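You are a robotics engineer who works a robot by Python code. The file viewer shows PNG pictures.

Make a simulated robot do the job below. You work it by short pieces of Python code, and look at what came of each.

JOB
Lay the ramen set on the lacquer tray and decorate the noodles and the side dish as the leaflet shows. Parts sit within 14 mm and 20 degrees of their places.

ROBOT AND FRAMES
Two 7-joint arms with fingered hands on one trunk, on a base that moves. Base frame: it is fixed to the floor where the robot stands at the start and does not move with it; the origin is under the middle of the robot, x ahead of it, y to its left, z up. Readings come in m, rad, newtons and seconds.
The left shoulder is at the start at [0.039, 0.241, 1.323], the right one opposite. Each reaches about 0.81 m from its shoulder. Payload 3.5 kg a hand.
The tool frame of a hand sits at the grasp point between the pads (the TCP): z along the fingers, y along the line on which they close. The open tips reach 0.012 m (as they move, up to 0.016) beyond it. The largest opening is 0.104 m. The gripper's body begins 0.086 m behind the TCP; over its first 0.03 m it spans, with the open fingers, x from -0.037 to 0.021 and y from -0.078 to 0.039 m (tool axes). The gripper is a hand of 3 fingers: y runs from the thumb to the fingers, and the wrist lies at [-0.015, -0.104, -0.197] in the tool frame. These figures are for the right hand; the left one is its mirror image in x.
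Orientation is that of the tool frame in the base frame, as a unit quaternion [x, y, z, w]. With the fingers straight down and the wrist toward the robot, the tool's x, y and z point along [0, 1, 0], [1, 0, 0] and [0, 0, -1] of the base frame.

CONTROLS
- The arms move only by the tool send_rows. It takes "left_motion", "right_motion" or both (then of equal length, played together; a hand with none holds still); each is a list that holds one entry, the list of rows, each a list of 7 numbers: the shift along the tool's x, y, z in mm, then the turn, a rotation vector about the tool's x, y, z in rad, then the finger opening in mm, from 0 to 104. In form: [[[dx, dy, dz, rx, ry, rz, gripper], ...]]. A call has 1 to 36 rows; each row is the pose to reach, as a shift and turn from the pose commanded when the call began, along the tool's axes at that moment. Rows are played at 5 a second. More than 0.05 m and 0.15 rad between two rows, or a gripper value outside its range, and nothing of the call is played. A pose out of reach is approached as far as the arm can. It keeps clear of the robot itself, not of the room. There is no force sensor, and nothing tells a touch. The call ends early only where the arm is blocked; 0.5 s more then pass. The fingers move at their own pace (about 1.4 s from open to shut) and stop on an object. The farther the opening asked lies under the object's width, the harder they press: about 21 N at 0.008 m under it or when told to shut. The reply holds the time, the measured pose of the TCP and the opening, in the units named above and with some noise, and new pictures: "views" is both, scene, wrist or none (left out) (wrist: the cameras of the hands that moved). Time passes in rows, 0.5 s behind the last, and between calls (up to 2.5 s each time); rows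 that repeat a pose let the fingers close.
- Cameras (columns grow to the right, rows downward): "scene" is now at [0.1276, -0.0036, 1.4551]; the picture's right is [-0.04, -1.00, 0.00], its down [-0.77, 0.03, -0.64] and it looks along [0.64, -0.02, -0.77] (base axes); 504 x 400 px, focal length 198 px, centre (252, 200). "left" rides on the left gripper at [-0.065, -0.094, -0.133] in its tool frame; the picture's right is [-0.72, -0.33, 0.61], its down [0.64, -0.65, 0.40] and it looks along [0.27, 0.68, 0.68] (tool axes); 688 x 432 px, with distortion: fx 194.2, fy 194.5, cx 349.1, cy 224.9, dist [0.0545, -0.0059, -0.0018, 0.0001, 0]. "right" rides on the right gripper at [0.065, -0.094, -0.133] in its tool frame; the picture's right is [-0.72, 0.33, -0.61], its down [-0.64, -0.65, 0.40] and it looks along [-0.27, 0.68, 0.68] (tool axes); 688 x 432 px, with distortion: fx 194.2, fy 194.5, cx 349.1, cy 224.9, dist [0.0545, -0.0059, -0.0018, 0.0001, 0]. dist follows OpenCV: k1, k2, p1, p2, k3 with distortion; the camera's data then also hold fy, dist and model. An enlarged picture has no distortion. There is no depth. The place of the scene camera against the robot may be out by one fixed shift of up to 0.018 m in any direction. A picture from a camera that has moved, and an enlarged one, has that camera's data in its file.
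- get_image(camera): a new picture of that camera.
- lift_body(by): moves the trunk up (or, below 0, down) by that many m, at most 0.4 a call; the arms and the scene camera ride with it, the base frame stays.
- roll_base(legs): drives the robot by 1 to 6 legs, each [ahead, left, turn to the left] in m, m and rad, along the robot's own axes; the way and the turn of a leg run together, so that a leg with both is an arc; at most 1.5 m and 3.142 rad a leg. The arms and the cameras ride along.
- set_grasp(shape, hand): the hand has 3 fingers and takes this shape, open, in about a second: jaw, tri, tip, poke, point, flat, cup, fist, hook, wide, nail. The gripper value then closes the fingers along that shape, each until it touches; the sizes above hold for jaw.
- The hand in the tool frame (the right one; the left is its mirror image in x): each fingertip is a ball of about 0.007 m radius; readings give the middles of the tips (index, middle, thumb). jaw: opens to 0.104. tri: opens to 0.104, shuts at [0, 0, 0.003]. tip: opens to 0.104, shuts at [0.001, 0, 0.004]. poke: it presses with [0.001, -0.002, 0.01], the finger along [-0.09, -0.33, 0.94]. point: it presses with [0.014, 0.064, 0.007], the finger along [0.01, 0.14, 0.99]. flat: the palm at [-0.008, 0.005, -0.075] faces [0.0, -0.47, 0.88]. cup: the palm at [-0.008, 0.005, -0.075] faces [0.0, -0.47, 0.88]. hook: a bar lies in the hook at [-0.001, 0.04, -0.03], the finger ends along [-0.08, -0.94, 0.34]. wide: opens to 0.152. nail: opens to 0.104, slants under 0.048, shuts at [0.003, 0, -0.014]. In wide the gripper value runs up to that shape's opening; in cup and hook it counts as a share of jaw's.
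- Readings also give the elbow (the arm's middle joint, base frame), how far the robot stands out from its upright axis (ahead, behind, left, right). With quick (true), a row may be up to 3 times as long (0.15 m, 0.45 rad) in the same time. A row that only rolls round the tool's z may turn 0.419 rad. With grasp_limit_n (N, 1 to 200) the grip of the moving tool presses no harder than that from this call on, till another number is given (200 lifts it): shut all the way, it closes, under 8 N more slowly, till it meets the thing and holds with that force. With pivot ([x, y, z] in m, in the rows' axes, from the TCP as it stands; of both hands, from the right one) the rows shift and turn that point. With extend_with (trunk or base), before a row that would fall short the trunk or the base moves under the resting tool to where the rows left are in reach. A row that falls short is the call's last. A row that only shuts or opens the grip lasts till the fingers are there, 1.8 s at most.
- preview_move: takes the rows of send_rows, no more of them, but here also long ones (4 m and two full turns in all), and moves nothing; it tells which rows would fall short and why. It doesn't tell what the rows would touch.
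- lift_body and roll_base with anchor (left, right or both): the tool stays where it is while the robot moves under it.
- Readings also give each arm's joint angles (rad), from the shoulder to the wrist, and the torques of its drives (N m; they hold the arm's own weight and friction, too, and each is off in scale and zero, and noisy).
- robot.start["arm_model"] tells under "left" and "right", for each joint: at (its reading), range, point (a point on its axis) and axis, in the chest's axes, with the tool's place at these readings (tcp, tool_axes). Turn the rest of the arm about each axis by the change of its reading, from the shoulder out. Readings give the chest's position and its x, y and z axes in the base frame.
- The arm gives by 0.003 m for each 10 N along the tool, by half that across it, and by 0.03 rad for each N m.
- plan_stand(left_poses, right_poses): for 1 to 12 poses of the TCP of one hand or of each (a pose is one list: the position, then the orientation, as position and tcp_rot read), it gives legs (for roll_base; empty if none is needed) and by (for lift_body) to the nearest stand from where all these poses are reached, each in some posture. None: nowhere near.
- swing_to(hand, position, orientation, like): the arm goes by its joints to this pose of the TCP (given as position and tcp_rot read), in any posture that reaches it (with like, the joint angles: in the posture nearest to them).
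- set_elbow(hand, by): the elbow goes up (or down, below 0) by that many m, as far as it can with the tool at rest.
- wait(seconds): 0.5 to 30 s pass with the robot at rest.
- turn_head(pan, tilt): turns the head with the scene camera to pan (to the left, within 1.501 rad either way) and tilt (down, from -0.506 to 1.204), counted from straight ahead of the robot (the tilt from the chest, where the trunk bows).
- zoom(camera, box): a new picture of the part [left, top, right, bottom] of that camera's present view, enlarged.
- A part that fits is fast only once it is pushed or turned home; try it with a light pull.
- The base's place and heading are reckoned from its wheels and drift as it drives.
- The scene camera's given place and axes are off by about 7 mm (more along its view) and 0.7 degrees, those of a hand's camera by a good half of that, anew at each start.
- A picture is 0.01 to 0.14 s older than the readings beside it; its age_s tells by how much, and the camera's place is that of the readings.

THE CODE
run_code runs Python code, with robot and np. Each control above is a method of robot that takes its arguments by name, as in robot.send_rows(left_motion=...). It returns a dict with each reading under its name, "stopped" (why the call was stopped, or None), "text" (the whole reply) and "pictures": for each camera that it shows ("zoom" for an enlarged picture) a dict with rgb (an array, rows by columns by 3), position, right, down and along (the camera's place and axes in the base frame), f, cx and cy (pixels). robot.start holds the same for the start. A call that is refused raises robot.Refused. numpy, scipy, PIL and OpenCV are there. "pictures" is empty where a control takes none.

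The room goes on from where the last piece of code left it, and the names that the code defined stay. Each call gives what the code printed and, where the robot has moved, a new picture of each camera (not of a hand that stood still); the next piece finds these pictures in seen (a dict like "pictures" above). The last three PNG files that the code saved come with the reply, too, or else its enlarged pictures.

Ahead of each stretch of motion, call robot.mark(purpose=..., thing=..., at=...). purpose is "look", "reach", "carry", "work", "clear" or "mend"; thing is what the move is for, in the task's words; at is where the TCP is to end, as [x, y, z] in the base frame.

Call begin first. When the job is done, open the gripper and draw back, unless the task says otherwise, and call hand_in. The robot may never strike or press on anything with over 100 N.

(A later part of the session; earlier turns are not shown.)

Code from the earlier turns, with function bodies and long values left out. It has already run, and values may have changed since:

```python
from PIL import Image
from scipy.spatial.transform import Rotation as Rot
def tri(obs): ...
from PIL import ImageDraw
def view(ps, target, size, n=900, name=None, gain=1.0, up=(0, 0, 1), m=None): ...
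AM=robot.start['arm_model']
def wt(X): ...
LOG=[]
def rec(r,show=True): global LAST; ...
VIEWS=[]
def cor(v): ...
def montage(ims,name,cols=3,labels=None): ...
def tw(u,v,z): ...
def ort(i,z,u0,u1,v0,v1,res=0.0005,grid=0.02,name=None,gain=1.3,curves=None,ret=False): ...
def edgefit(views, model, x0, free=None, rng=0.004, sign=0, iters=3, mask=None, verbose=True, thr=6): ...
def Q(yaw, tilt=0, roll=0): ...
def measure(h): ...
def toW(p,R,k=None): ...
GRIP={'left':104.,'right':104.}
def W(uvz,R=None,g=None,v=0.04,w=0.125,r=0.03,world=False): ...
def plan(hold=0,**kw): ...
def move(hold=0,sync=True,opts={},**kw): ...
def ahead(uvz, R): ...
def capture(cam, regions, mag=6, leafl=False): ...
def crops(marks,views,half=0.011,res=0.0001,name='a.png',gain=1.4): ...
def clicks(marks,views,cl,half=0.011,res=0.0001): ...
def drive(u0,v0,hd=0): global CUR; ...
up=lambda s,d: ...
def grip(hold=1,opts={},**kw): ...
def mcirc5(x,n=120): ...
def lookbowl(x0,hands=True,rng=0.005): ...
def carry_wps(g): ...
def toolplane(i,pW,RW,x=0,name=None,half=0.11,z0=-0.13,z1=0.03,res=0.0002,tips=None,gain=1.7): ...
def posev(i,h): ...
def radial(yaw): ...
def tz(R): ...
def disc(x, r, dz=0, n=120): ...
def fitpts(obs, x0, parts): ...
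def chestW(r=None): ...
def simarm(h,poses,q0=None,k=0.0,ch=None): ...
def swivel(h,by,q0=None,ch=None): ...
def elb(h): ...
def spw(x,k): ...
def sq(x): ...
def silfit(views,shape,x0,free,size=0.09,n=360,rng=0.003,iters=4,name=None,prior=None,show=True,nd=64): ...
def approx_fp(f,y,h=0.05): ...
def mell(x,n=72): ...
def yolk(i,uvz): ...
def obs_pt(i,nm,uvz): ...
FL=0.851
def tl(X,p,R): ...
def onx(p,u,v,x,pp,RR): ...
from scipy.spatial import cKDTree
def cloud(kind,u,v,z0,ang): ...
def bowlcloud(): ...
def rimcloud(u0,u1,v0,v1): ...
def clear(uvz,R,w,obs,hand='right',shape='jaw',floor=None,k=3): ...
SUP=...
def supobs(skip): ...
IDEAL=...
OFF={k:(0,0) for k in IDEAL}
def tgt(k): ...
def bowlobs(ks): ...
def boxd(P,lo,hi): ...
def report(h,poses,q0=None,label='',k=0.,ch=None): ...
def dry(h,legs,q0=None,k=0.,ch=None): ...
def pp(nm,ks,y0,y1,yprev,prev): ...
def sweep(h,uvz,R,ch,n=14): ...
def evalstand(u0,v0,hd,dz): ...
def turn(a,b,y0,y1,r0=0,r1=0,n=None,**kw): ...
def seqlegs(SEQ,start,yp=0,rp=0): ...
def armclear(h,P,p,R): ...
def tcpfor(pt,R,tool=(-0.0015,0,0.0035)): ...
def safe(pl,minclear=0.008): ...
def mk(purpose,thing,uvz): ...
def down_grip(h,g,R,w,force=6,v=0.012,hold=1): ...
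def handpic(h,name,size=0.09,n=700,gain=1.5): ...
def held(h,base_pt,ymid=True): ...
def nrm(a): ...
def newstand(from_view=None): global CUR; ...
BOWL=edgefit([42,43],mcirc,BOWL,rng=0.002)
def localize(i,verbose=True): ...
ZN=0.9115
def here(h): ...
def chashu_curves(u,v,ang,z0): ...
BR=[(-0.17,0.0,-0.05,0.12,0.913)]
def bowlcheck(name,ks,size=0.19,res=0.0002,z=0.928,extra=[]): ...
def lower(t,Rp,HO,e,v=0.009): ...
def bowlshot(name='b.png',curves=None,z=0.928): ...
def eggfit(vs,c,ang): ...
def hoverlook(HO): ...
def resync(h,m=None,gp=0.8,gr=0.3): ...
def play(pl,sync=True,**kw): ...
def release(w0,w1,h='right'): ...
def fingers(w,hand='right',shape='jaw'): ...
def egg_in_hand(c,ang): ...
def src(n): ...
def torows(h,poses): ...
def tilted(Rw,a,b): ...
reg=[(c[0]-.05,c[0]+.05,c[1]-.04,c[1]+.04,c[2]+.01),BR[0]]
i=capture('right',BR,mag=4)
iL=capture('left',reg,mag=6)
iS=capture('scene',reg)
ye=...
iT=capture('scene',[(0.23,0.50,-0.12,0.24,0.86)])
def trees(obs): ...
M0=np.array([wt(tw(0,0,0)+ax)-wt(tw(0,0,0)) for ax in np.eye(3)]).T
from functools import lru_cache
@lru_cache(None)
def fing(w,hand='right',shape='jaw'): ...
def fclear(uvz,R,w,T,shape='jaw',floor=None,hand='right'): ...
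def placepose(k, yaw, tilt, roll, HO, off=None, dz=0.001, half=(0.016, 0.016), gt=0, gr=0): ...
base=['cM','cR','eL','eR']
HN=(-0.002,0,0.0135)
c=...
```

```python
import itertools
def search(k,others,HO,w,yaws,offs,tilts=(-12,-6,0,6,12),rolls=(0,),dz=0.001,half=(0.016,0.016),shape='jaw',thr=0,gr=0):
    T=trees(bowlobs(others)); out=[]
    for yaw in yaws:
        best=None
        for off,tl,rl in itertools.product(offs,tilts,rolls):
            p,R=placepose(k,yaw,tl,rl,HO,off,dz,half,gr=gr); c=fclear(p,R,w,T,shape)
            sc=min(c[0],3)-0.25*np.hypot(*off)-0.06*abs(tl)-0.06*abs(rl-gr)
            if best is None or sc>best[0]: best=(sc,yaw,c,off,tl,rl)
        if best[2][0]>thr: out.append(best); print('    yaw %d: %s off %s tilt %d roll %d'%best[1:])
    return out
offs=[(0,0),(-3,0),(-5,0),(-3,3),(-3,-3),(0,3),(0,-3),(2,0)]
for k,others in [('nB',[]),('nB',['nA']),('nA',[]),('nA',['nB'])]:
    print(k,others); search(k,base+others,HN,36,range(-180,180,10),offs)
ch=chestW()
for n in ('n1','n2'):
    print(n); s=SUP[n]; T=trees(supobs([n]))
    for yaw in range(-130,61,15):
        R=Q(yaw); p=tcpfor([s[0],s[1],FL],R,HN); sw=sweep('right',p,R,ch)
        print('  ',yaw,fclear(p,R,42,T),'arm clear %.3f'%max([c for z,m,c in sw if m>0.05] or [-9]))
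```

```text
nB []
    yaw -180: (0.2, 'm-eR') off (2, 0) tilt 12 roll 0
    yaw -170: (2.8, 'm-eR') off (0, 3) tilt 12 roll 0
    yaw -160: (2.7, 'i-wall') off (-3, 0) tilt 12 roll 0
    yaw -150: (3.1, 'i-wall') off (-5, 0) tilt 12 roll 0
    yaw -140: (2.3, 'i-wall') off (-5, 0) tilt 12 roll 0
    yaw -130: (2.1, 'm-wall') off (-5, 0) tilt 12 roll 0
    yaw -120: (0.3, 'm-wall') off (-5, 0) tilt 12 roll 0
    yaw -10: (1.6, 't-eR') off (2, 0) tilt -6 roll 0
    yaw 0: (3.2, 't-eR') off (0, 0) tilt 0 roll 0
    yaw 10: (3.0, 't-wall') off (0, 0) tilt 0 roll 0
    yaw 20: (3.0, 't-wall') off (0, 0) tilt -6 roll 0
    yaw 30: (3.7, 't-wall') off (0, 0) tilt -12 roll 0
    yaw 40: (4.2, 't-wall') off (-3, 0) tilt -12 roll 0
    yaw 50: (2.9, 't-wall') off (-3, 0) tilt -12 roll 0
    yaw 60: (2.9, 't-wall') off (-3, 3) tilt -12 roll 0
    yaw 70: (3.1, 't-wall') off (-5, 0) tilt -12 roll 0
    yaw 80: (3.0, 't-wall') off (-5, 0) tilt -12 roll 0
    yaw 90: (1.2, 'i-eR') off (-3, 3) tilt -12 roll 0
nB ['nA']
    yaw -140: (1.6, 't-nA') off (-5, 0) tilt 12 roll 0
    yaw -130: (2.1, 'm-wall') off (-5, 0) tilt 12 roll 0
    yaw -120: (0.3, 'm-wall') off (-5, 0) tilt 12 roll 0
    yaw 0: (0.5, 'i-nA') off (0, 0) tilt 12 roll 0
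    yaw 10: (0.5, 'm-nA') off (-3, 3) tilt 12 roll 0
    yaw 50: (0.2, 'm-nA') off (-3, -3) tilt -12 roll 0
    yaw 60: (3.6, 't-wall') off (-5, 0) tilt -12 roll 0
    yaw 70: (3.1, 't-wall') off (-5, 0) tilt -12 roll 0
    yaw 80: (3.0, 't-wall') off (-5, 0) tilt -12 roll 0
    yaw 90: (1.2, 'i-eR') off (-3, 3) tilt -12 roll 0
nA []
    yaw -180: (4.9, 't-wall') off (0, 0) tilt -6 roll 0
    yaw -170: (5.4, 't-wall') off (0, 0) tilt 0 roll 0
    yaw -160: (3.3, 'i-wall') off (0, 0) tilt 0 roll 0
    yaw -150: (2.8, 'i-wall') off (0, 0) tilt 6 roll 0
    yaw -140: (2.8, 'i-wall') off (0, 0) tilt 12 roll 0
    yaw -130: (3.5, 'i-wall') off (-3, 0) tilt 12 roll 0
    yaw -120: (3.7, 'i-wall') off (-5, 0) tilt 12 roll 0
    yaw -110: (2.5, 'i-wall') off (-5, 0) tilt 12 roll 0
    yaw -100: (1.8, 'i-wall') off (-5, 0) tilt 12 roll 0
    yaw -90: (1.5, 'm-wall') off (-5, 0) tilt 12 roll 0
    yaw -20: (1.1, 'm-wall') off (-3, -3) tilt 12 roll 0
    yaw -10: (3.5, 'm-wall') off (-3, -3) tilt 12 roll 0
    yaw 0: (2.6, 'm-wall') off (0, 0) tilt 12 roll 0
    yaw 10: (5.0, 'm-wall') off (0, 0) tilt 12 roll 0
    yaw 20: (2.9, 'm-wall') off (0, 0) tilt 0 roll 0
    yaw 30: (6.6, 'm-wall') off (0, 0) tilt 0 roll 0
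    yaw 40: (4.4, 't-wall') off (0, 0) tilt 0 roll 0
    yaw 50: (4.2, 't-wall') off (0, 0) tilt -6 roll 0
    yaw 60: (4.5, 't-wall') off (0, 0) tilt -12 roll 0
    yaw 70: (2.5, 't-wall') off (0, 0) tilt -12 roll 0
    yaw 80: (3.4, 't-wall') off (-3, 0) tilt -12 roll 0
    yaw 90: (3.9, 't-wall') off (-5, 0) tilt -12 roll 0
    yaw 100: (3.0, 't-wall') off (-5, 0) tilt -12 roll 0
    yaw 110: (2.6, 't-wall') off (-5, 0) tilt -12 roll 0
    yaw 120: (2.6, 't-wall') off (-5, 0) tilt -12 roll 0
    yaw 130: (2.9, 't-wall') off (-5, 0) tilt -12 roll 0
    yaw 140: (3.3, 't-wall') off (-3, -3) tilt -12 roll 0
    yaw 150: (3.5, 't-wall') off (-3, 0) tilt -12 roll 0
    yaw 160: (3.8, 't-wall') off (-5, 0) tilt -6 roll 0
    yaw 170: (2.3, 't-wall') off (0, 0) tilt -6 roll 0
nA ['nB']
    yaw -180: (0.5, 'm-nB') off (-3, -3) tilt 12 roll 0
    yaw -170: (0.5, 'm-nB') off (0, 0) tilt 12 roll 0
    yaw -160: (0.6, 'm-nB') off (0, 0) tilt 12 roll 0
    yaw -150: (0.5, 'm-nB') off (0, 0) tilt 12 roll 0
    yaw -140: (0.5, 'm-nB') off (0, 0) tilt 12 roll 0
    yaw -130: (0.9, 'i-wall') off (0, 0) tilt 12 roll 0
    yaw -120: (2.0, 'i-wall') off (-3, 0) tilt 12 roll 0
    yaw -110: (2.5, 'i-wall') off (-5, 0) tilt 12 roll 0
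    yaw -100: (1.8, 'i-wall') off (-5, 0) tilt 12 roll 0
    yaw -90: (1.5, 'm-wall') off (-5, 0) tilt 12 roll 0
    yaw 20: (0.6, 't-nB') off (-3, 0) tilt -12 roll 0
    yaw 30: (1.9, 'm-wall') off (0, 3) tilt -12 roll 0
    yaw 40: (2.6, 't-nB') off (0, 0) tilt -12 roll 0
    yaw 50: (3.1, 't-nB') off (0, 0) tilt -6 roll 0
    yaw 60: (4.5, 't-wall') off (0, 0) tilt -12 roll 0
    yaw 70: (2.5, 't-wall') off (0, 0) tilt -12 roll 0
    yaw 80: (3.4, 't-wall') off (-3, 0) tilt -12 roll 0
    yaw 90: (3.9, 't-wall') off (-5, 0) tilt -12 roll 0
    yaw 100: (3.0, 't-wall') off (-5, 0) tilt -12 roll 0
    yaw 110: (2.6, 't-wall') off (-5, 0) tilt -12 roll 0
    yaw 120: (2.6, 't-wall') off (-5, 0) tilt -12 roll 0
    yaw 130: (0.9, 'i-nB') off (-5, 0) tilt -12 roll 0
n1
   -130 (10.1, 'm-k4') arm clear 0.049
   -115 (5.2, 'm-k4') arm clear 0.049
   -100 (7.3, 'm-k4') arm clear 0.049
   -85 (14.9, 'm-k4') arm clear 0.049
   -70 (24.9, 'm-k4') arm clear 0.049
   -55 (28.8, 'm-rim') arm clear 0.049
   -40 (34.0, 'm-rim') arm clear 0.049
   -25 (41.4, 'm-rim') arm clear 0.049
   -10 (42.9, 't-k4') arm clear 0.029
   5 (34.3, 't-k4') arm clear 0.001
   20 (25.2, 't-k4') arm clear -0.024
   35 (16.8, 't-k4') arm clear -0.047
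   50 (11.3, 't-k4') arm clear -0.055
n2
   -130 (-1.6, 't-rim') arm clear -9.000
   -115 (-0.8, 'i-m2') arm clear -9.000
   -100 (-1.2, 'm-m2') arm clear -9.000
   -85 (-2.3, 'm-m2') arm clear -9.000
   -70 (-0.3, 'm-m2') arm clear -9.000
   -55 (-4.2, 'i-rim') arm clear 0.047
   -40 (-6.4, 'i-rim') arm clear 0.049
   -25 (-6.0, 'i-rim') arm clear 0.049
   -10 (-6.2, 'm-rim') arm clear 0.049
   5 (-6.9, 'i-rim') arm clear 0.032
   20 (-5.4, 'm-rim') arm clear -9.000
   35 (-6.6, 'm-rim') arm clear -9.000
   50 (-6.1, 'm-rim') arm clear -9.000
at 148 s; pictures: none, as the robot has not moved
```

```python
print(np.array(AM['right']['range']).round(2).tolist())
def armok(p,R,h='right'):
    sw=sweep(h,p,R,ch); ok=[(round(c,3),round(m,2),round(z,2)) for z,m,c in sw if m>0.05]
    return max(ok,key=lambda a:min(a[0],0.03)+min(a[1],0.3)*0.05) if ok else None
for yaw in (-100,-110,-120,-130,-140):
    p,R=placepose('nB',yaw,12,0,HN,(-5,0)); print('nB',yaw,armok(p,R))
for yaw in (110,120,130):
    p,R=placepose('nA',yaw,-12,0,HN,(-5,0)); print('nA',yaw,armok(p,R))
HM=(0.001,0,0.013)
for k,others,w,yaws,half in [('mF',[],17,(-10,0,10),(.0215,.0055)),('mF',[],49,(-90,90),(.0055,.0215)),('mN',['mF'],49,(-90,90),(.0055,.0215)),('mF',['mN'],49,(-90,90),(.0055,.0215)),('mN',[],17,(0,),(.0215,.0055)),('mF',['mN'],17,(0,),(.0215,.0055))]:
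    for shape in ('jaw','tip'):
        print(k,others,w,shape); search(k,base+others,HM,w,yaws,[(0,0),(0,-2),(0,-4),(3,0),(0,2)],tilts=(0,6,12,18) if w<30 else (0,),half=half,shape=shape,thr=-5)
for n,yaws,rolls in [('m2',(-8,),(0,-6,-12,-18)),('m2',(-98,),(15,25,35)),('m1',(-8.5,81.5,-98.5),(0,)),('g',(-75,-60,-45,-30,-15,0),(0,)),('n2',(-50,-55,-60,-65),(0,5))]:
    s=SUP[n]; T=trees(supobs([n]))
    for yaw in yaws:
        for rl in rolls:
            R=Q(yaw,0,rl); p=tcpfor([s[0],s[1],FL+0.0095],R,(0,0,0.004)); w={'g':37,'n2':40}.get(n,22 if abs(yaw+8)<10 else 52)
            print(n,yaw,rl,fclear(p,R,w,T),fclear(p,R,w,T,'tip'),armok(p,R))
```

```text
[[-1.15, 2.97], [-0.4, 2.57], [-2.57, 2.57], [0.03, 2.51], [-2.86, 2.86], [-2.01, 2.01], [-3.0, 3.0]]
nB -100 (np.float64(0.041), np.float64(0.09), np.float64(1.21))
nB -110 None
nB -120 None
nB -130 None
nB -140 None
nA 110 (np.float64(0.053), np.float64(0.6), np.float64(1.13))
nA 120 (np.float64(0.053), np.float64(0.56), np.float64(1.14))
nA 130 (np.float64(0.053), np.float64(0.52), np.float64(1.15))
mF [] 17 jaw
    yaw -10: (0.1, 'm-wall') off (0, -4) tilt 12 roll 0
    yaw 0: (2.4, 'm-wall') off (0, -4) tilt 18 roll 0
    yaw 10: (1.3, 'm-wall') off (0, -4) tilt 18 roll 0
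mF [] 17 tip
    yaw -10: (1.7, 'i-wall') off (0, -4) tilt 6 roll 0
    yaw 0: (3.1, 't-cR') off (0, -2) tilt 18 roll 0
    yaw 10: (2.5, 'i-wall') off (0, 0) tilt 18 roll 0
mF [] 49 jaw
    yaw -90: (2.9, 'i-wall') off (0, -4) tilt 0 roll 0
    yaw 90: (-3.4, 'm-wall') off (0, -4) tilt 0 roll 0
mF [] 49 tip
    yaw -90: (3.7, 'i-wall') off (0, 0) tilt 0 roll 0
    yaw 90: (2.7, 't-wall') off (0, 0) tilt 0 roll 0
mN ['mF'] 49 jaw
    yaw -90: (4.1, 'i-mF') off (0, 0) tilt 0 roll 0
    yaw 90: (2.7, 'm-mF') off (0, 0) tilt 0 roll 0
mN ['mF'] 49 tip
    yaw -90: (6.7, 't-cM') off (0, 0) tilt 0 roll 0
    yaw 90: (6.0, 't-mF') off (0, 0) tilt 0 roll 0
mF ['mN'] 49 jaw
    yaw -90: (2.7, 'm-mN') off (0, -4) tilt 0 roll 0
    yaw 90: (-3.4, 'm-wall') off (0, -4) tilt 0 roll 0
mF ['mN'] 49 tip
    yaw -90: (3.7, 'i-wall') off (0, 0) tilt 0 roll 0
    yaw 90: (2.7, 't-wall') off (0, 0) tilt 0 roll 0
mN [] 17 jaw
    yaw 0: (4.3, 't-cR') off (3, 0) tilt 6 roll 0
mN [] 17 tip
    yaw 0: (2.8, 't-cR') off (0, 2) tilt 0 roll 0
mF ['mN'] 17 jaw
mF ['mN'] 17 tip
m2 -8 0 (5.7, 'm-rim') (8.5, 'i-rim') None
m2 -8 -6 (6.5, 'm-rim') (8.4, 'i-rim') (np.float64(0.017), np.float64(0.41), np.float64(1.12))
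m2 -8 -12 (6.9, 'i-rim') (8.1, 'i-rim') (np.float64(0.038), np.float64(0.56), np.float64(1.11))
m2 -8 -18 (6.4, 'i-rim') (7.8, 'i-rim') (np.float64(0.047), np.float64(0.64), np.float64(1.11))
m2 -98 15 (0.1, 't-n2') (0.1, 't-n2') None
m2 -98 25 (-0.6, 'm-rim') (0.1, 't-n2') (np.float64(0.036), np.float64(0.69), np.float64(1.1))
m2 -98 35 (-2.6, 'm-rim') (-0.0, 't-n2') (np.float64(0.026), np.float64(0.68), np.float64(1.08))
m1 -8.5 0 (20.4, 't-rim') (20.4, 't-rim') (np.float64(0.049), np.float64(0.23), np.float64(1.19))
m1 81.5 0 (4.8, 'm-rim') (6.2, 'i-rim') (np.float64(0.036), np.float64(0.48), np.float64(1.04))
m1 -98.5 0 (6.4, 't-rim') (6.4, 't-rim') (np.float64(0.049), np.float64(0.18), np.float64(1.18))
g -75 0 (-5.2, 'i-rim') (-3.9, 'i-rim') (np.float64(0.041), np.float64(0.41), np.float64(1.13))
g -60 0 (-6.2, 'i-rim') (-6.7, 'i-rim') (np.float64(0.036), np.float64(0.68), np.float64(1.12))
g -45 0 (-2.5, 'm-rim') (-5.3, 'i-rim') (np.float64(0.027), np.float64(0.77), np.float64(1.11))
g -30 0 (-6.0, 'm-rim') (-0.3, 'i-rim') (np.float64(0.008), np.float64(0.76), np.float64(1.11))
g -15 0 (-5.3, 'm-rim') (5.6, 'i-m2') (np.float64(-0.018), np.float64(0.64), np.float64(1.07))
g 0 0 (-5.1, 'i-m2') (-1.1, 'i-m2') (np.float64(-0.046), np.float64(0.25), np.float64(1.13))
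n2 -50 0 (-3.6, 'i-rim') (-0.2, 'i-rim') (np.float64(0.049), np.float64(0.64), np.float64(1.12))
n2 -50 5 (-3.4, 'i-rim') (-0.1, 'i-rim') (np.float64(0.048), np.float64(0.74), np.float64(1.11))
n2 -55 0 (-2.1, 'i-rim') (1.6, 'i-rim') (np.float64(0.049), np.float64(0.58), np.float64(1.12))
n2 -55 5 (-2.0, 'i-rim') (1.7, 'i-rim') (np.float64(0.048), np.float64(0.71), np.float64(1.11))
n2 -60 0 (-0.6, 'i-rim') (3.5, 'i-rim') (np.float64(0.044), np.float64(0.49), np.float64(1.12))
n2 -60 5 (-0.3, 'i-rim') (3.6, 'i-rim') (np.float64(0.048), np.float64(0.67), np.float64(1.11))
n2 -65 0 (0.4, 'm-m2') (5.5, 'i-rim') (np.float64(0.04), np.float64(0.34), np.float64(1.13))
n2 -65 5 (-0.2, 'm-m2') (5.5, 'i-rim') (np.float64(0.048), np.float64(0.61), np.float64(1.12))
at 148 s; pictures: none, as the robot has not moved
```

```python
for shape in ('jaw','tip'):
    print(shape,'nB'); search('nB',base,HN,36,(-105,-95,-85,-70,-55,-40,-25),[(0,0),(-3,0),(-4,1),(-5,1),(-3,3)],tilts=(0,8,14,20),shape=shape,thr=-3)
    print(shape,'nA'); search('nA',base+['nB'],HN,36,(105,115,125),[(0,0),(-3,0),(-4,-1),(-5,0)],tilts=(0,-8,-14,-20),shape=shape,thr=-3)
print([(i,v['cam'],len(v['tiles']),wt(cor(i)[0]['position']).round(2).tolist()) for i,v in enumerate(VIEWS) if v['cam']=='right' and wt(cor(i)[0]['position'])[0]>0.2])
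```

```text
jaw nB
    yaw -105: (4.2, 'm-wall') off (-3, 0) tilt 20 roll 0
    yaw -95: (3.7, 'm-wall') off (-3, 0) tilt 20 roll 0
    yaw -85: (3.6, 'm-wall') off (-3, 0) tilt 20 roll 0
    yaw -70: (-0.7, 't-eR') off (-3, 3) tilt 20 roll 0
jaw nA
    yaw 105: (2.8, 't-wall') off (0, 0) tilt -20 roll 0
    yaw 115: (2.6, 't-wall') off (0, 0) tilt -20 roll 0
    yaw 125: (3.4, 'i-nB') off (-5, 0) tilt -14 roll 0
tip nB
    yaw -105: (3.4, 'i-wall') off (0, 0) tilt 20 roll 0
    yaw -95: (4.0, 'i-wall') off (0, 0) tilt 20 roll 0
    yaw -85: (4.5, 't-eR') off (0, 0) tilt 20 roll 0
    yaw -70: (-1.2, 'i-wall') off (-3, 3) tilt 0 roll 0
tip nA
    yaw 105: (2.8, 't-wall') off (0, 0) tilt -20 roll 0
    yaw 115: (2.6, 't-wall') off (0, 0) tilt -20 roll 0
    yaw 125: (2.9, 't-wall') off (0, 0) tilt -20 roll 0
[(24, 'right', 21, [0.21, -0.13, 1.1]), (37, 'right', 4, [0.21, -0.13, 1.1]), (40, 'right', 4, [0.21, -0.13, 1.1]), (47, 'right', 2, [0.31, 0.12, 1.04]), (48, 'right', 2, [0.31, 0.12, 1.0]), (62, 'right', 2, [0.35, 0.08, 1.03]), (65, 'right', 8, [0.35, 0.08, 1.03]), (66, 'right', 6, [0.35, 0.08, 0.99]), (68, 'right', 6, [0.35, 0.08, 1.02]), (74, 'right', 1, [0.34, -0.15, 1.03]), (77, 'right', 2, [0.34, -0.15, 0.99]), (78, 'right', 2, [0.34, -0.15, 1.02]), (84, 'right', 1, [0.34, -0.12, 1.03]), (87, 'right', 1, [0.34, -0.12, 1.0]), (88, 'right', 2, [0.35, -0.12, 1.02]), (90, 'right', 2, [0.35, -0.12, 1.02]), (92, 'right', 2, [0.25, -0.01, 1.04]), (94, 'right', 2, [0.25, -0.0, 1.01]), (95, 'right', 2, [0.25, -0.0, 1.0]), (98, 'right', 2, [0.25, -0.0, 1.01]), (100, 'right', 2, [0.28, 0.07, 1.03]), (104, 'right', 4, [0.28, 0.07, 1.03]), (105, 'right', 1, [0.28, 0.07, 1.03]), (106, 'right', 1, [0.29, 0.08, 1.0]), (107, 'right', 1, [0.29, 0.08, 1.0])]
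at 148 s; pictures: none, as the robot has not moved
```

```python
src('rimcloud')
print([(i,v['cam'],len(v['tiles'])) for i,v in enumerate(VIEWS) if v['cam']=='scene' and len(v['tiles'])>3])
montage([ort(k,0.860,0.36,0.51,0.13,0.25,res=0.0002,grid=0.01) for k in (65,66,68,40)],'a.png',2,labels=[65,66,68,40])
```

```text
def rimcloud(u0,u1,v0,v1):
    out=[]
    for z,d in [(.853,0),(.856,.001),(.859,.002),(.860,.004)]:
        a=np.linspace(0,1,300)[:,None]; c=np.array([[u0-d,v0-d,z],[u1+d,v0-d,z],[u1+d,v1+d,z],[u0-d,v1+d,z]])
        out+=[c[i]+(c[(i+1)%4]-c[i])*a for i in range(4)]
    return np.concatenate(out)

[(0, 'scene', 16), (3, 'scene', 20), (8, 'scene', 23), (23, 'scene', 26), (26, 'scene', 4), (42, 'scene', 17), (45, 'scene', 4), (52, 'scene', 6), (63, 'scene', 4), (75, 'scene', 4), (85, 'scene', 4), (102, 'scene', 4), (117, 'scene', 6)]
at 148 s; pictures: a.png
```

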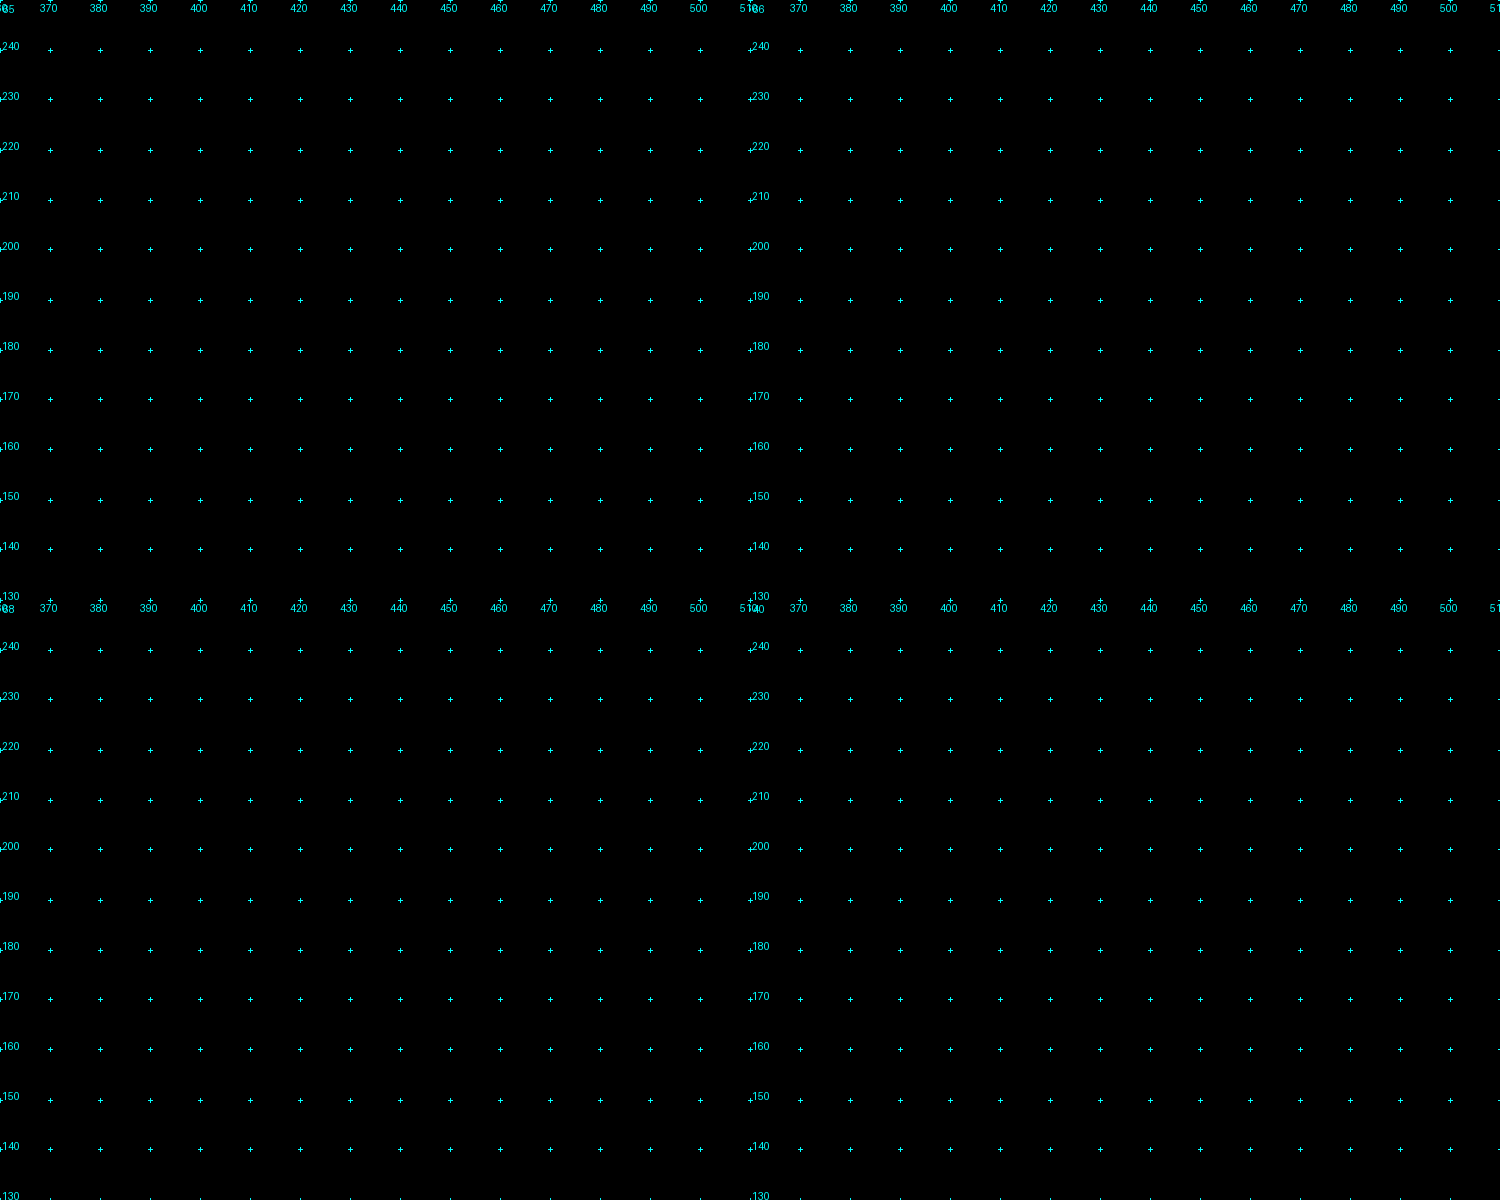

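```python
good=[]
for k in range(len(VIEWS)):
    try:
        a=ort(k,0.860,0.36,0.51,0.13,0.25,res=0.003,ret=True)
        if (a.sum(2)>0).mean()>0.7: good.append(k)
    except Exception as ex: pass
print([(k,VIEWS[k]['cam'],VIEWS[k]['stand']) for k in good])
montage([ort(k,0.860,0.36,0.51,0.13,0.25,res=0.00025,grid=0.01) for k in good[-6:]],'a.png',3,labels=good[-6:])
```

```text
[(0, 'scene', 0), (1, 'left', 0), (2, 'right', 0), (3, 'scene', 0), (5, 'right', 0), (7, 'left', 0), (8, 'scene', 1), (10, 'left', 1), (14, 'left', 1), (17, 'left', 1), (20, 'left', 1), (23, 'scene', 1), (24, 'right', 1), (38, 'left', 1), (41, 'left', 1), (42, 'scene', 1), (43, 'left', 1), (44, 'left', 1), (47, 'right', 2), (48, 'right', 2), (53, 'left', 2), (64, 'left', 2), (76, 'left', 2), (86, 'left', 2), (103, 'left', 2), (109, 'left', 2), (117, 'scene', 2)]
at 148 s; pictures: a.png
```

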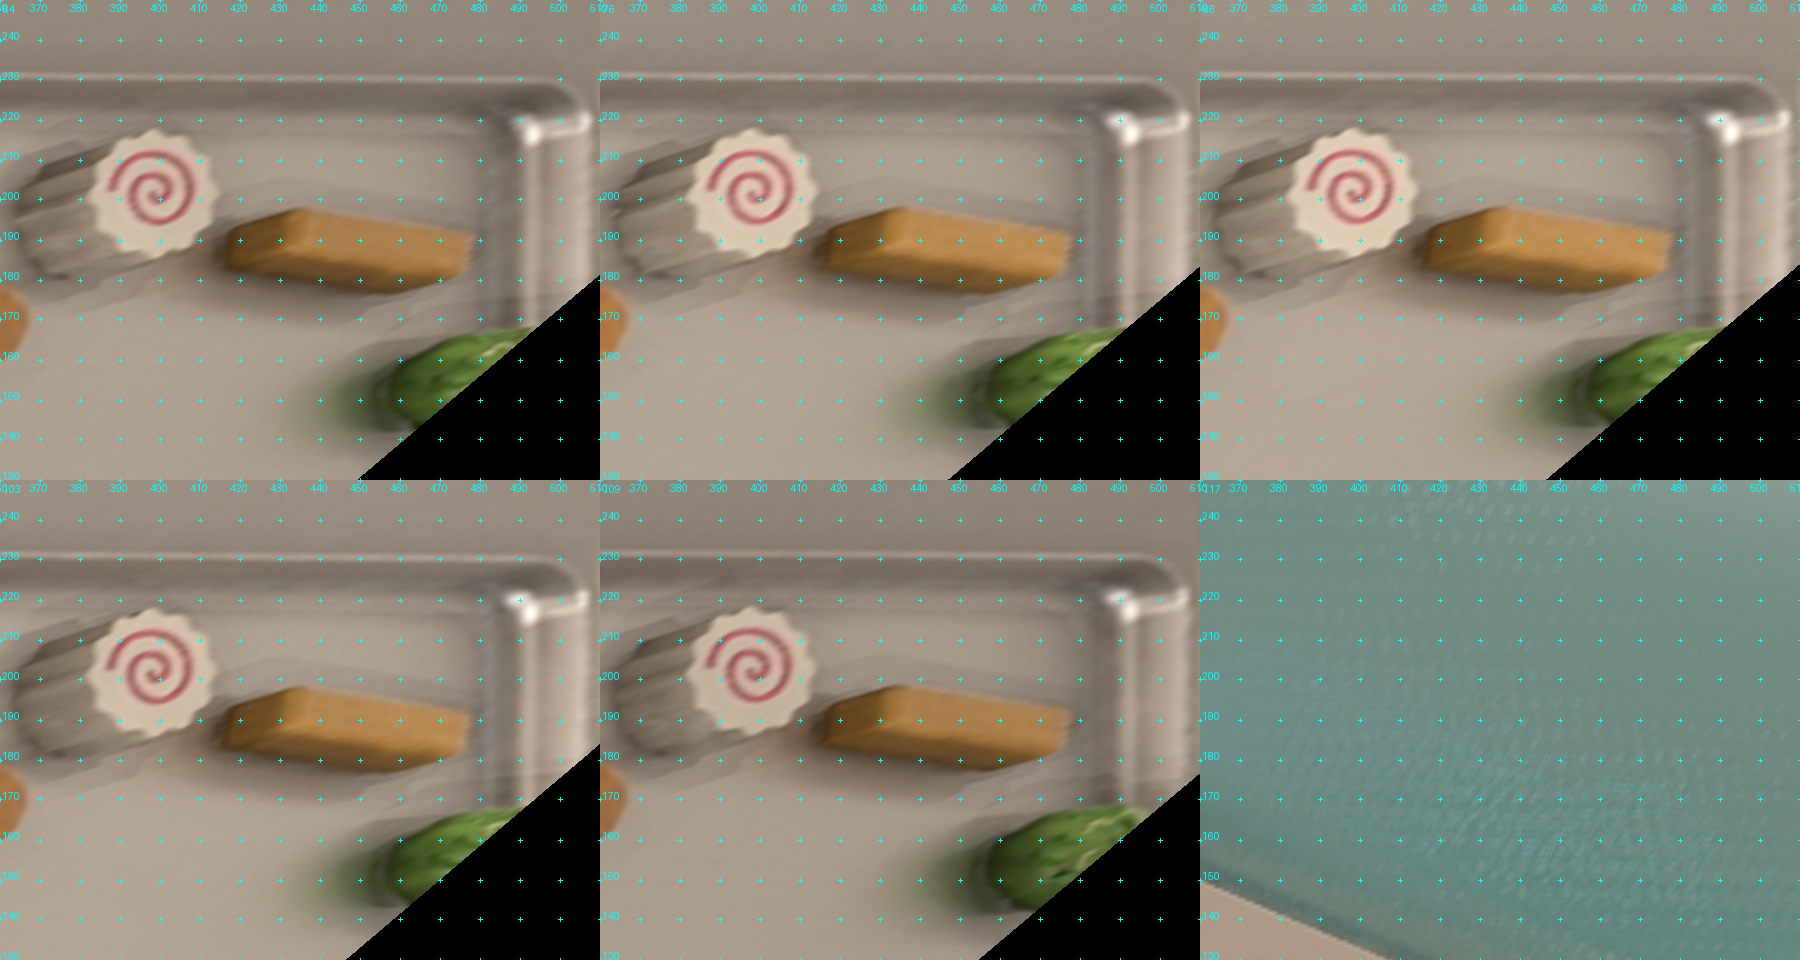

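```python
s=SUP['m2']; Rg=Q(s[2],0,-10); g=tcpfor([s[0],s[1],FL+0.0095],Rg,(0.001,0,0.004)); p0=here('right'); hov=g+[-0.005,0,0.04]
pl=plan(right=[W(p0+[0.001,0,0.045],v=0.02),W([0.12,0.01,0.995],Q(45,4,-3)),W([0.37,0.14,0.965],Q(0,0,-10)),W(hov,Rg,v=0.03)])
if safe(pl):
    mk('reach','far bamboo shoot',g); r=play(pl)
    r=rec(robot.set_grasp(shape='tip',hand='right'),False); GRIP['right']=104; print(np.array(r['right_fingertips'])*1000)
    reg=[(0.36,0.51,0.13,0.245,0.858)]
    iR=capture('right',reg,mag=4); iL=capture('left',reg,mag=6); iS=capture('scene',reg)
    montage([ort(k,0.860,0.36,0.51,0.13,0.25,res=0.00022,grid=0.01) for k in (iR,iL)],'a.png',2)
    bowlshot('b.png')
```

```text
right      n=21 clear 0.033 sill7 | margin 0.37 j4 | err 0.000 | end [ 1.46  0.84 -1.55  0.73  1.35 -0.72  0.1 ] elbow [ 0.35 -0.17  1.16]
right uvz [444.2 196.9 904.8] yaw -8.0 tilt -0.2 roll -9.6 | off cmd mm [0.4 0.5 0.2] deg 0.43 | width 32.1 q [ 1.44  0.83 -1.51  0.7   1.34 -0.73  0.07]
[[  0.6  54.4   3.6]
 [ -9.5  -3.7 -43.3]
 [  0.3 -57.3   1.7]]
view 118 right 6 tiles
view 119 left 1 tiles
view 120 scene 1 tiles
view 121 scene 4 tiles
view 122 left 6 tiles
localize 121 106 pts: true-read mm [ 1.4 -0.1 -0.1]
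localize 122 90 pts: true-read mm [1.8 0.1 0.5]
at 159 s; pictures: scene, right, a.png, b.png
```

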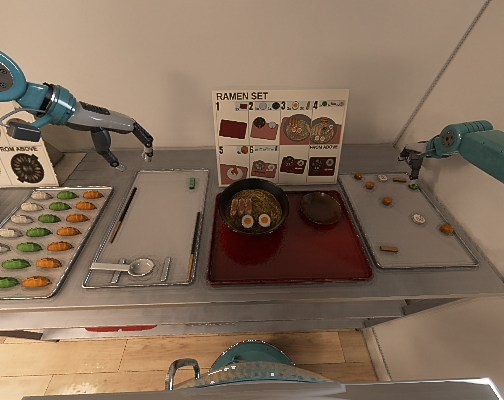

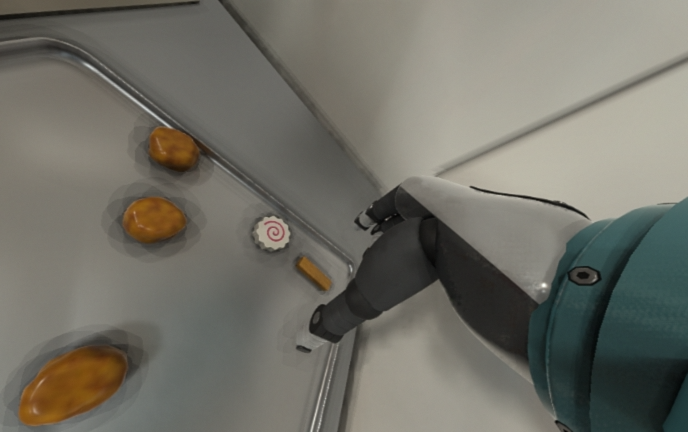

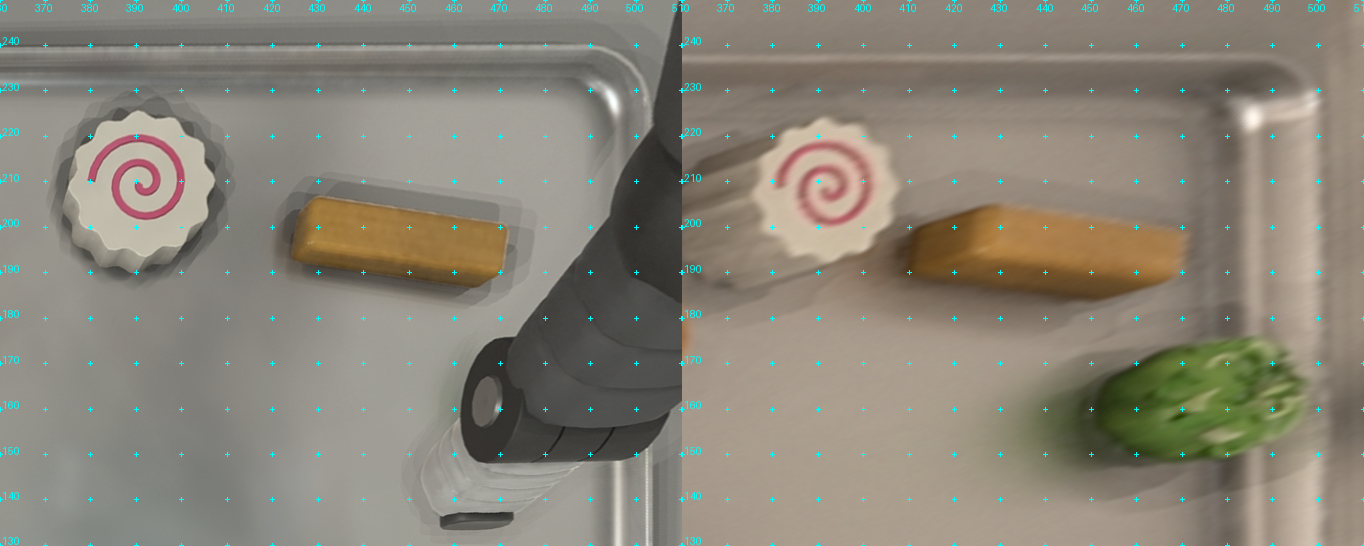

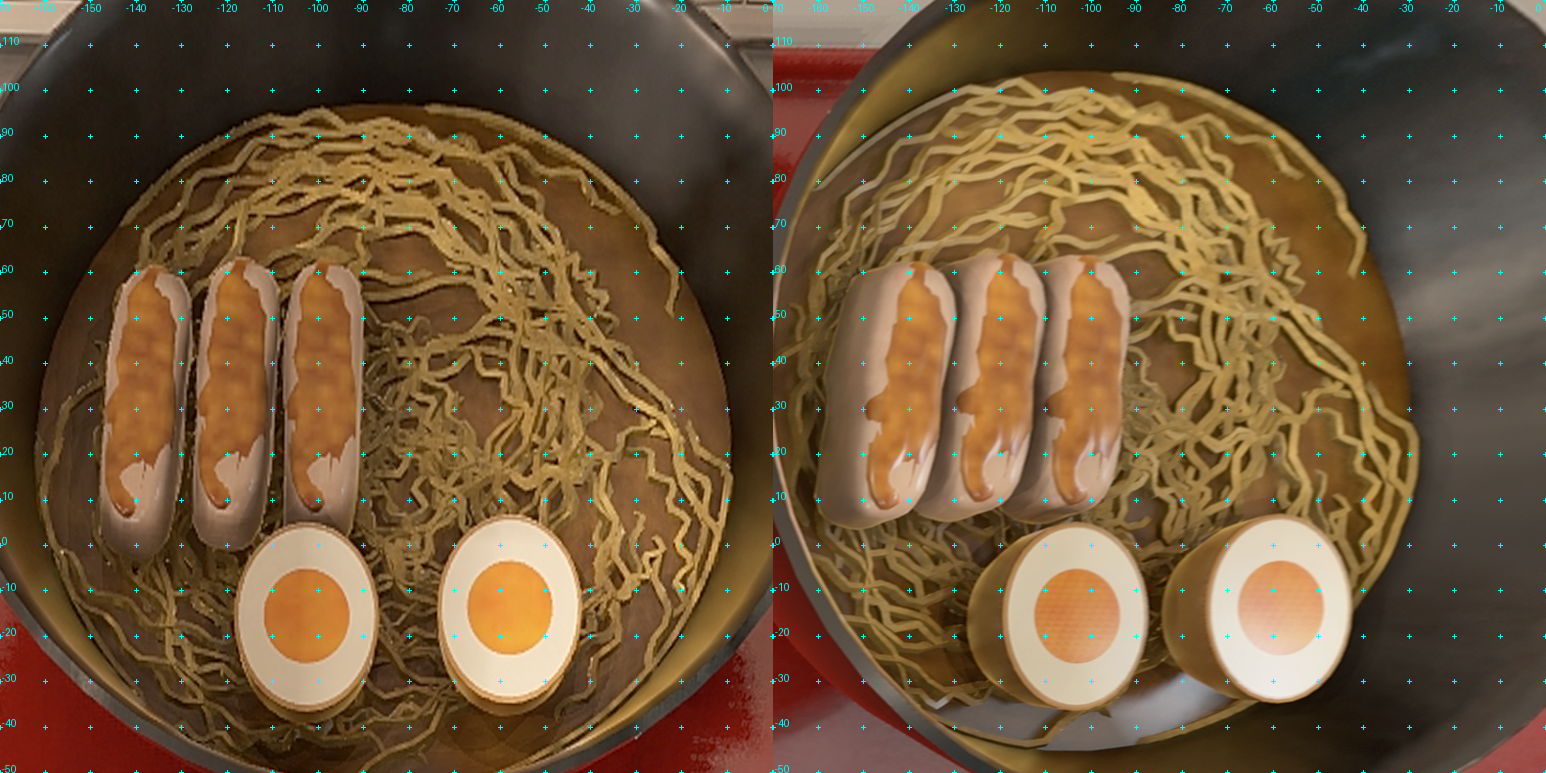

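```python
SUP['m2']=(0.450,0.1982,-8.4); s=SUP['m2']; TT=(0.0008,-0.0005,0.0038)
Rg=Q(s[2],0,-10); g=tcpfor([s[0],s[1],FL+0.0092],Rg,TT); print(g)
resync('right')
mk('reach','far bamboo shoot',g)
r=move(sync=False,right=[W(g+[-0.001,0,0.018],Rg,24,v=0.012),W(g,Rg,24,v=0.009)])
print(np.array(r['right_fingertips'])*1000)
reg=[(0.41,0.49,0.16,0.235,0.858)]
iR=capture('right',reg,mag=4); iL=capture('left',reg,mag=6)
montage([view(cor(k),tw(s[0],s[1],0.86),0.08,750,None,1.5)['rgb'] for k in (iR,iL)],'a.png',2)
```

```text
[0.4502 0.1987 0.8641]
right uvz [450.8 199.6 866.4] yaw -8.4 tilt 0.2 roll -10.2 | off cmd mm [0.6 1.  2.3] deg 0.28 | width 25.1 q [ 1.39  0.73 -1.56  0.5   1.47 -0.63 -0.05]
[[  0.4  17.3   4.3]
 [ -9.7  -3.5 -48.3]
 [  0.5 -19.7   2.1]]
view 123 right 2 tiles
view 124 left 1 tiles
at 164 s; pictures: scene, right, a.png
```

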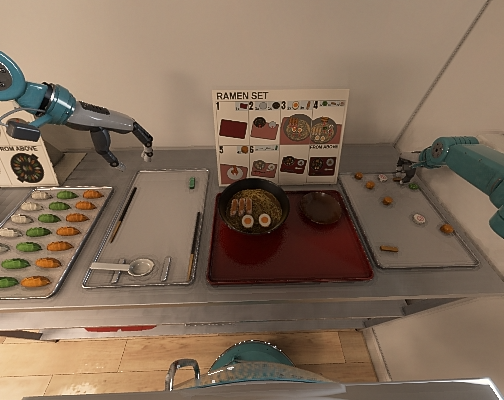

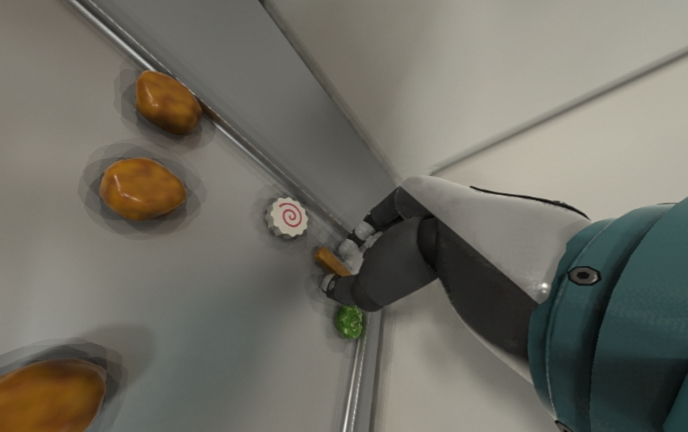

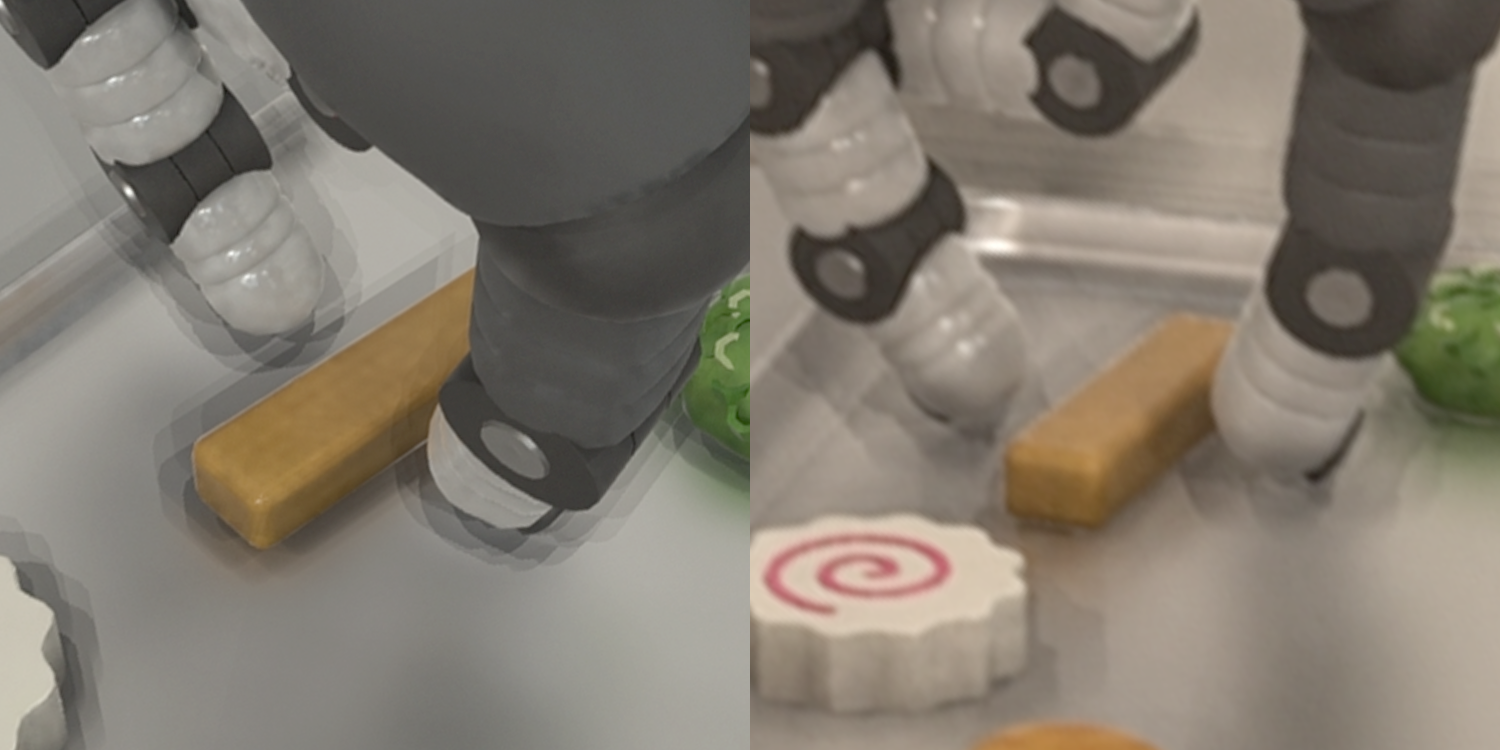

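```python
pR,pL=[view(cor(k),tw(s[0],s[1],0.86),0.08,750,None,1.5) for k in (iR,iL)]
for n,a,b in [('top corner',(262,503),(348,468)),('bottom corner',(262,550),(348,529)),('index',(266,280),(216,372)),('top corner2',(195,445),(258,447))]:
    X,res=tri([(pR,*a),(pL,*b)]); print(n,(wt(X)*1000).round(1),res)
p_,R_=toW(*measure('right'))
for f in np.array(LAST['right_fingertips']): print((wt(p_+R_.apply(f))*1000).round(1))
```

```text
top corner [430.2 196.1 857.7] [0.0008, 0.0008]
bottom corner [429.6 195.9 851. ] [0.0008, 0.0008]
index [456.4 218.8 856.4] [0.0011, 0.0011]
top corner2 [431.1 206.1 858.6] [0.0008, 0.0008]
[453.7 216.7 862.2]
[451.3 195.8 915.7]
[447.8 180.2 864.2]
at 164 s; pictures: none, as the robot has not moved
```

```python
def overlay(p,pts,circles=(),name=None,shift=(0,0)):
    im=Image.fromarray(p['rgb']); d=ImageDraw.Draw(im)
    def pr(X):
        c=np.asarray(X)-p['position']; z=c@p['along']; return np.array([p['cx']+p['f']*(c@p['right'])/z,p['cy']+p['f']*(c@p['down'])/z])+shift,z
    for X in pts:
        (x,y),z=pr(X); d.line([x-4,y,x+4,y],fill=(0,255,255)); d.line([x,y-4,x,y+4],fill=(0,255,255))
    for X,r_ in circles:
        (x,y),z=pr(X); k=r_*p['f']/z; d.ellipse([x-k,y-k,x+k,y+k],outline=(255,0,255))
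    if name: im.save(name)
    return np.array(im)
def boxpts(u,v,ang,a,b,z0,h):
    return [tw(*(np.array([u,v,z])+Rot.from_euler('z',ang,degrees=True).apply([x,y,0]))) for x in (-a,a) for y in (-b,b) for z in (z0,z0+h)]
F=[p_+R_.apply(f) for f in np.array(LAST['right_fingertips'])[[0,2]]]
pts=boxpts(0.4505,0.199,-8.4,.0215,.0055,FL,0.008)+[tw(*wt(f)[:2],FL) for f in F]
montage([overlay(p,pts,[(f,0.007) for f in F]) for p in (pR,pL)],'a.png',2)
```

```text
at 164 s; pictures: a.png
```

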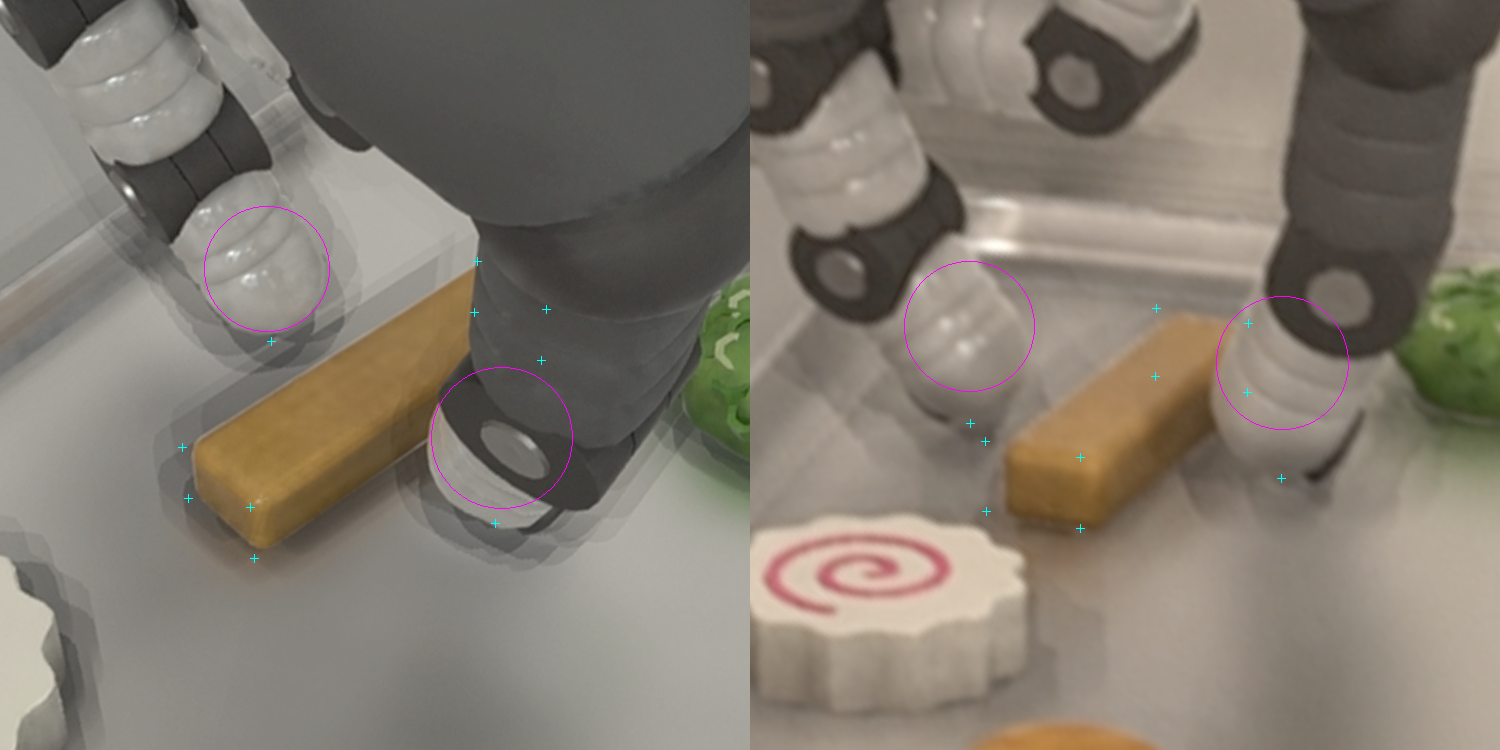

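```python
k=[a for a in LAST if 'torque' in a and 'right' in a][0]
for r in LOG[-9:]: print(round(r.get('time',0),1) if 'time' in r else '',np.round(r[k],2),np.round(r['right_joint angles'],2))
print([a for a in LAST])
iL2=capture('left',[(0.43,0.47,0.18,0.22,0.855)],mag=12)
view(cor(iL2),tw(s[0],s[1],0.856),0.06,1000,'a.png',1.0,m=600);
```

```text
[ 9.42  2.98  5.48  0.72 -0.44 -0.44  0.02] [ 1.32  1.07 -1.46  1.72  0.99 -1.91  2.5 ]
 [ 9.37  3.45  5.34  0.86 -0.4  -0.42  0.03] [ 1.3   1.03 -1.51  1.66  0.99 -1.85  2.55]
 [ 9.52  3.32  5.34  0.78 -0.37 -0.4   0.04] [ 1.3   1.03 -1.51  1.66  0.98 -1.85  2.55]
 [10.94  0.39  6.26  0.9   0.43  0.63  0.01] [ 1.42  0.71 -1.49  1.79  1.9  -0.82 -0.77]
 [11.06  1.53  6.4   1.33  0.5   0.58  0.01] [ 1.37  0.69 -1.5   1.76  1.88 -0.8  -0.8 ]
 [11.33  0.89  6.23  1.53  0.51  0.53  0.04] [ 1.38  0.69 -1.5   1.76  1.88 -0.8  -0.8 ]
 [13.27  3.12  3.65  0.22 -0.08  0.7   0.08] [ 1.44  0.83 -1.51  0.7   1.34 -0.73  0.07]
 [12.7   3.    4.18 -0.01  0.02  0.59  0.02] [ 1.44  0.83 -1.51  0.7   1.34 -0.73  0.08]
 [ 9.67  2.79  1.97 -0.06  0.2  -0.21  0.02] [ 1.39  0.73 -1.56  0.5   1.47 -0.63 -0.05]
['stopped', 'text', 'time_s', 'left_position', 'left_tcp_rot', 'left_width', 'left_shape', 'left_fingertips', 'left_joint angles', 'left_joint torques', 'left_elbow', 'right_position', 'right_tcp_rot', 'right_width', 'right_shape', 'right_fingertips', 'right_joint angles', 'right_joint torques', 'right_elbow', "right joints allow a turn about the tool's z of", 'trunk travel left (down, up)', 'robot x, y, heading', 'stands out', 'chest position', 'chest axes', 'head pan, tilt', 'pictures']
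view 125 left 1 tiles
at 164 s; pictures: a.png
```

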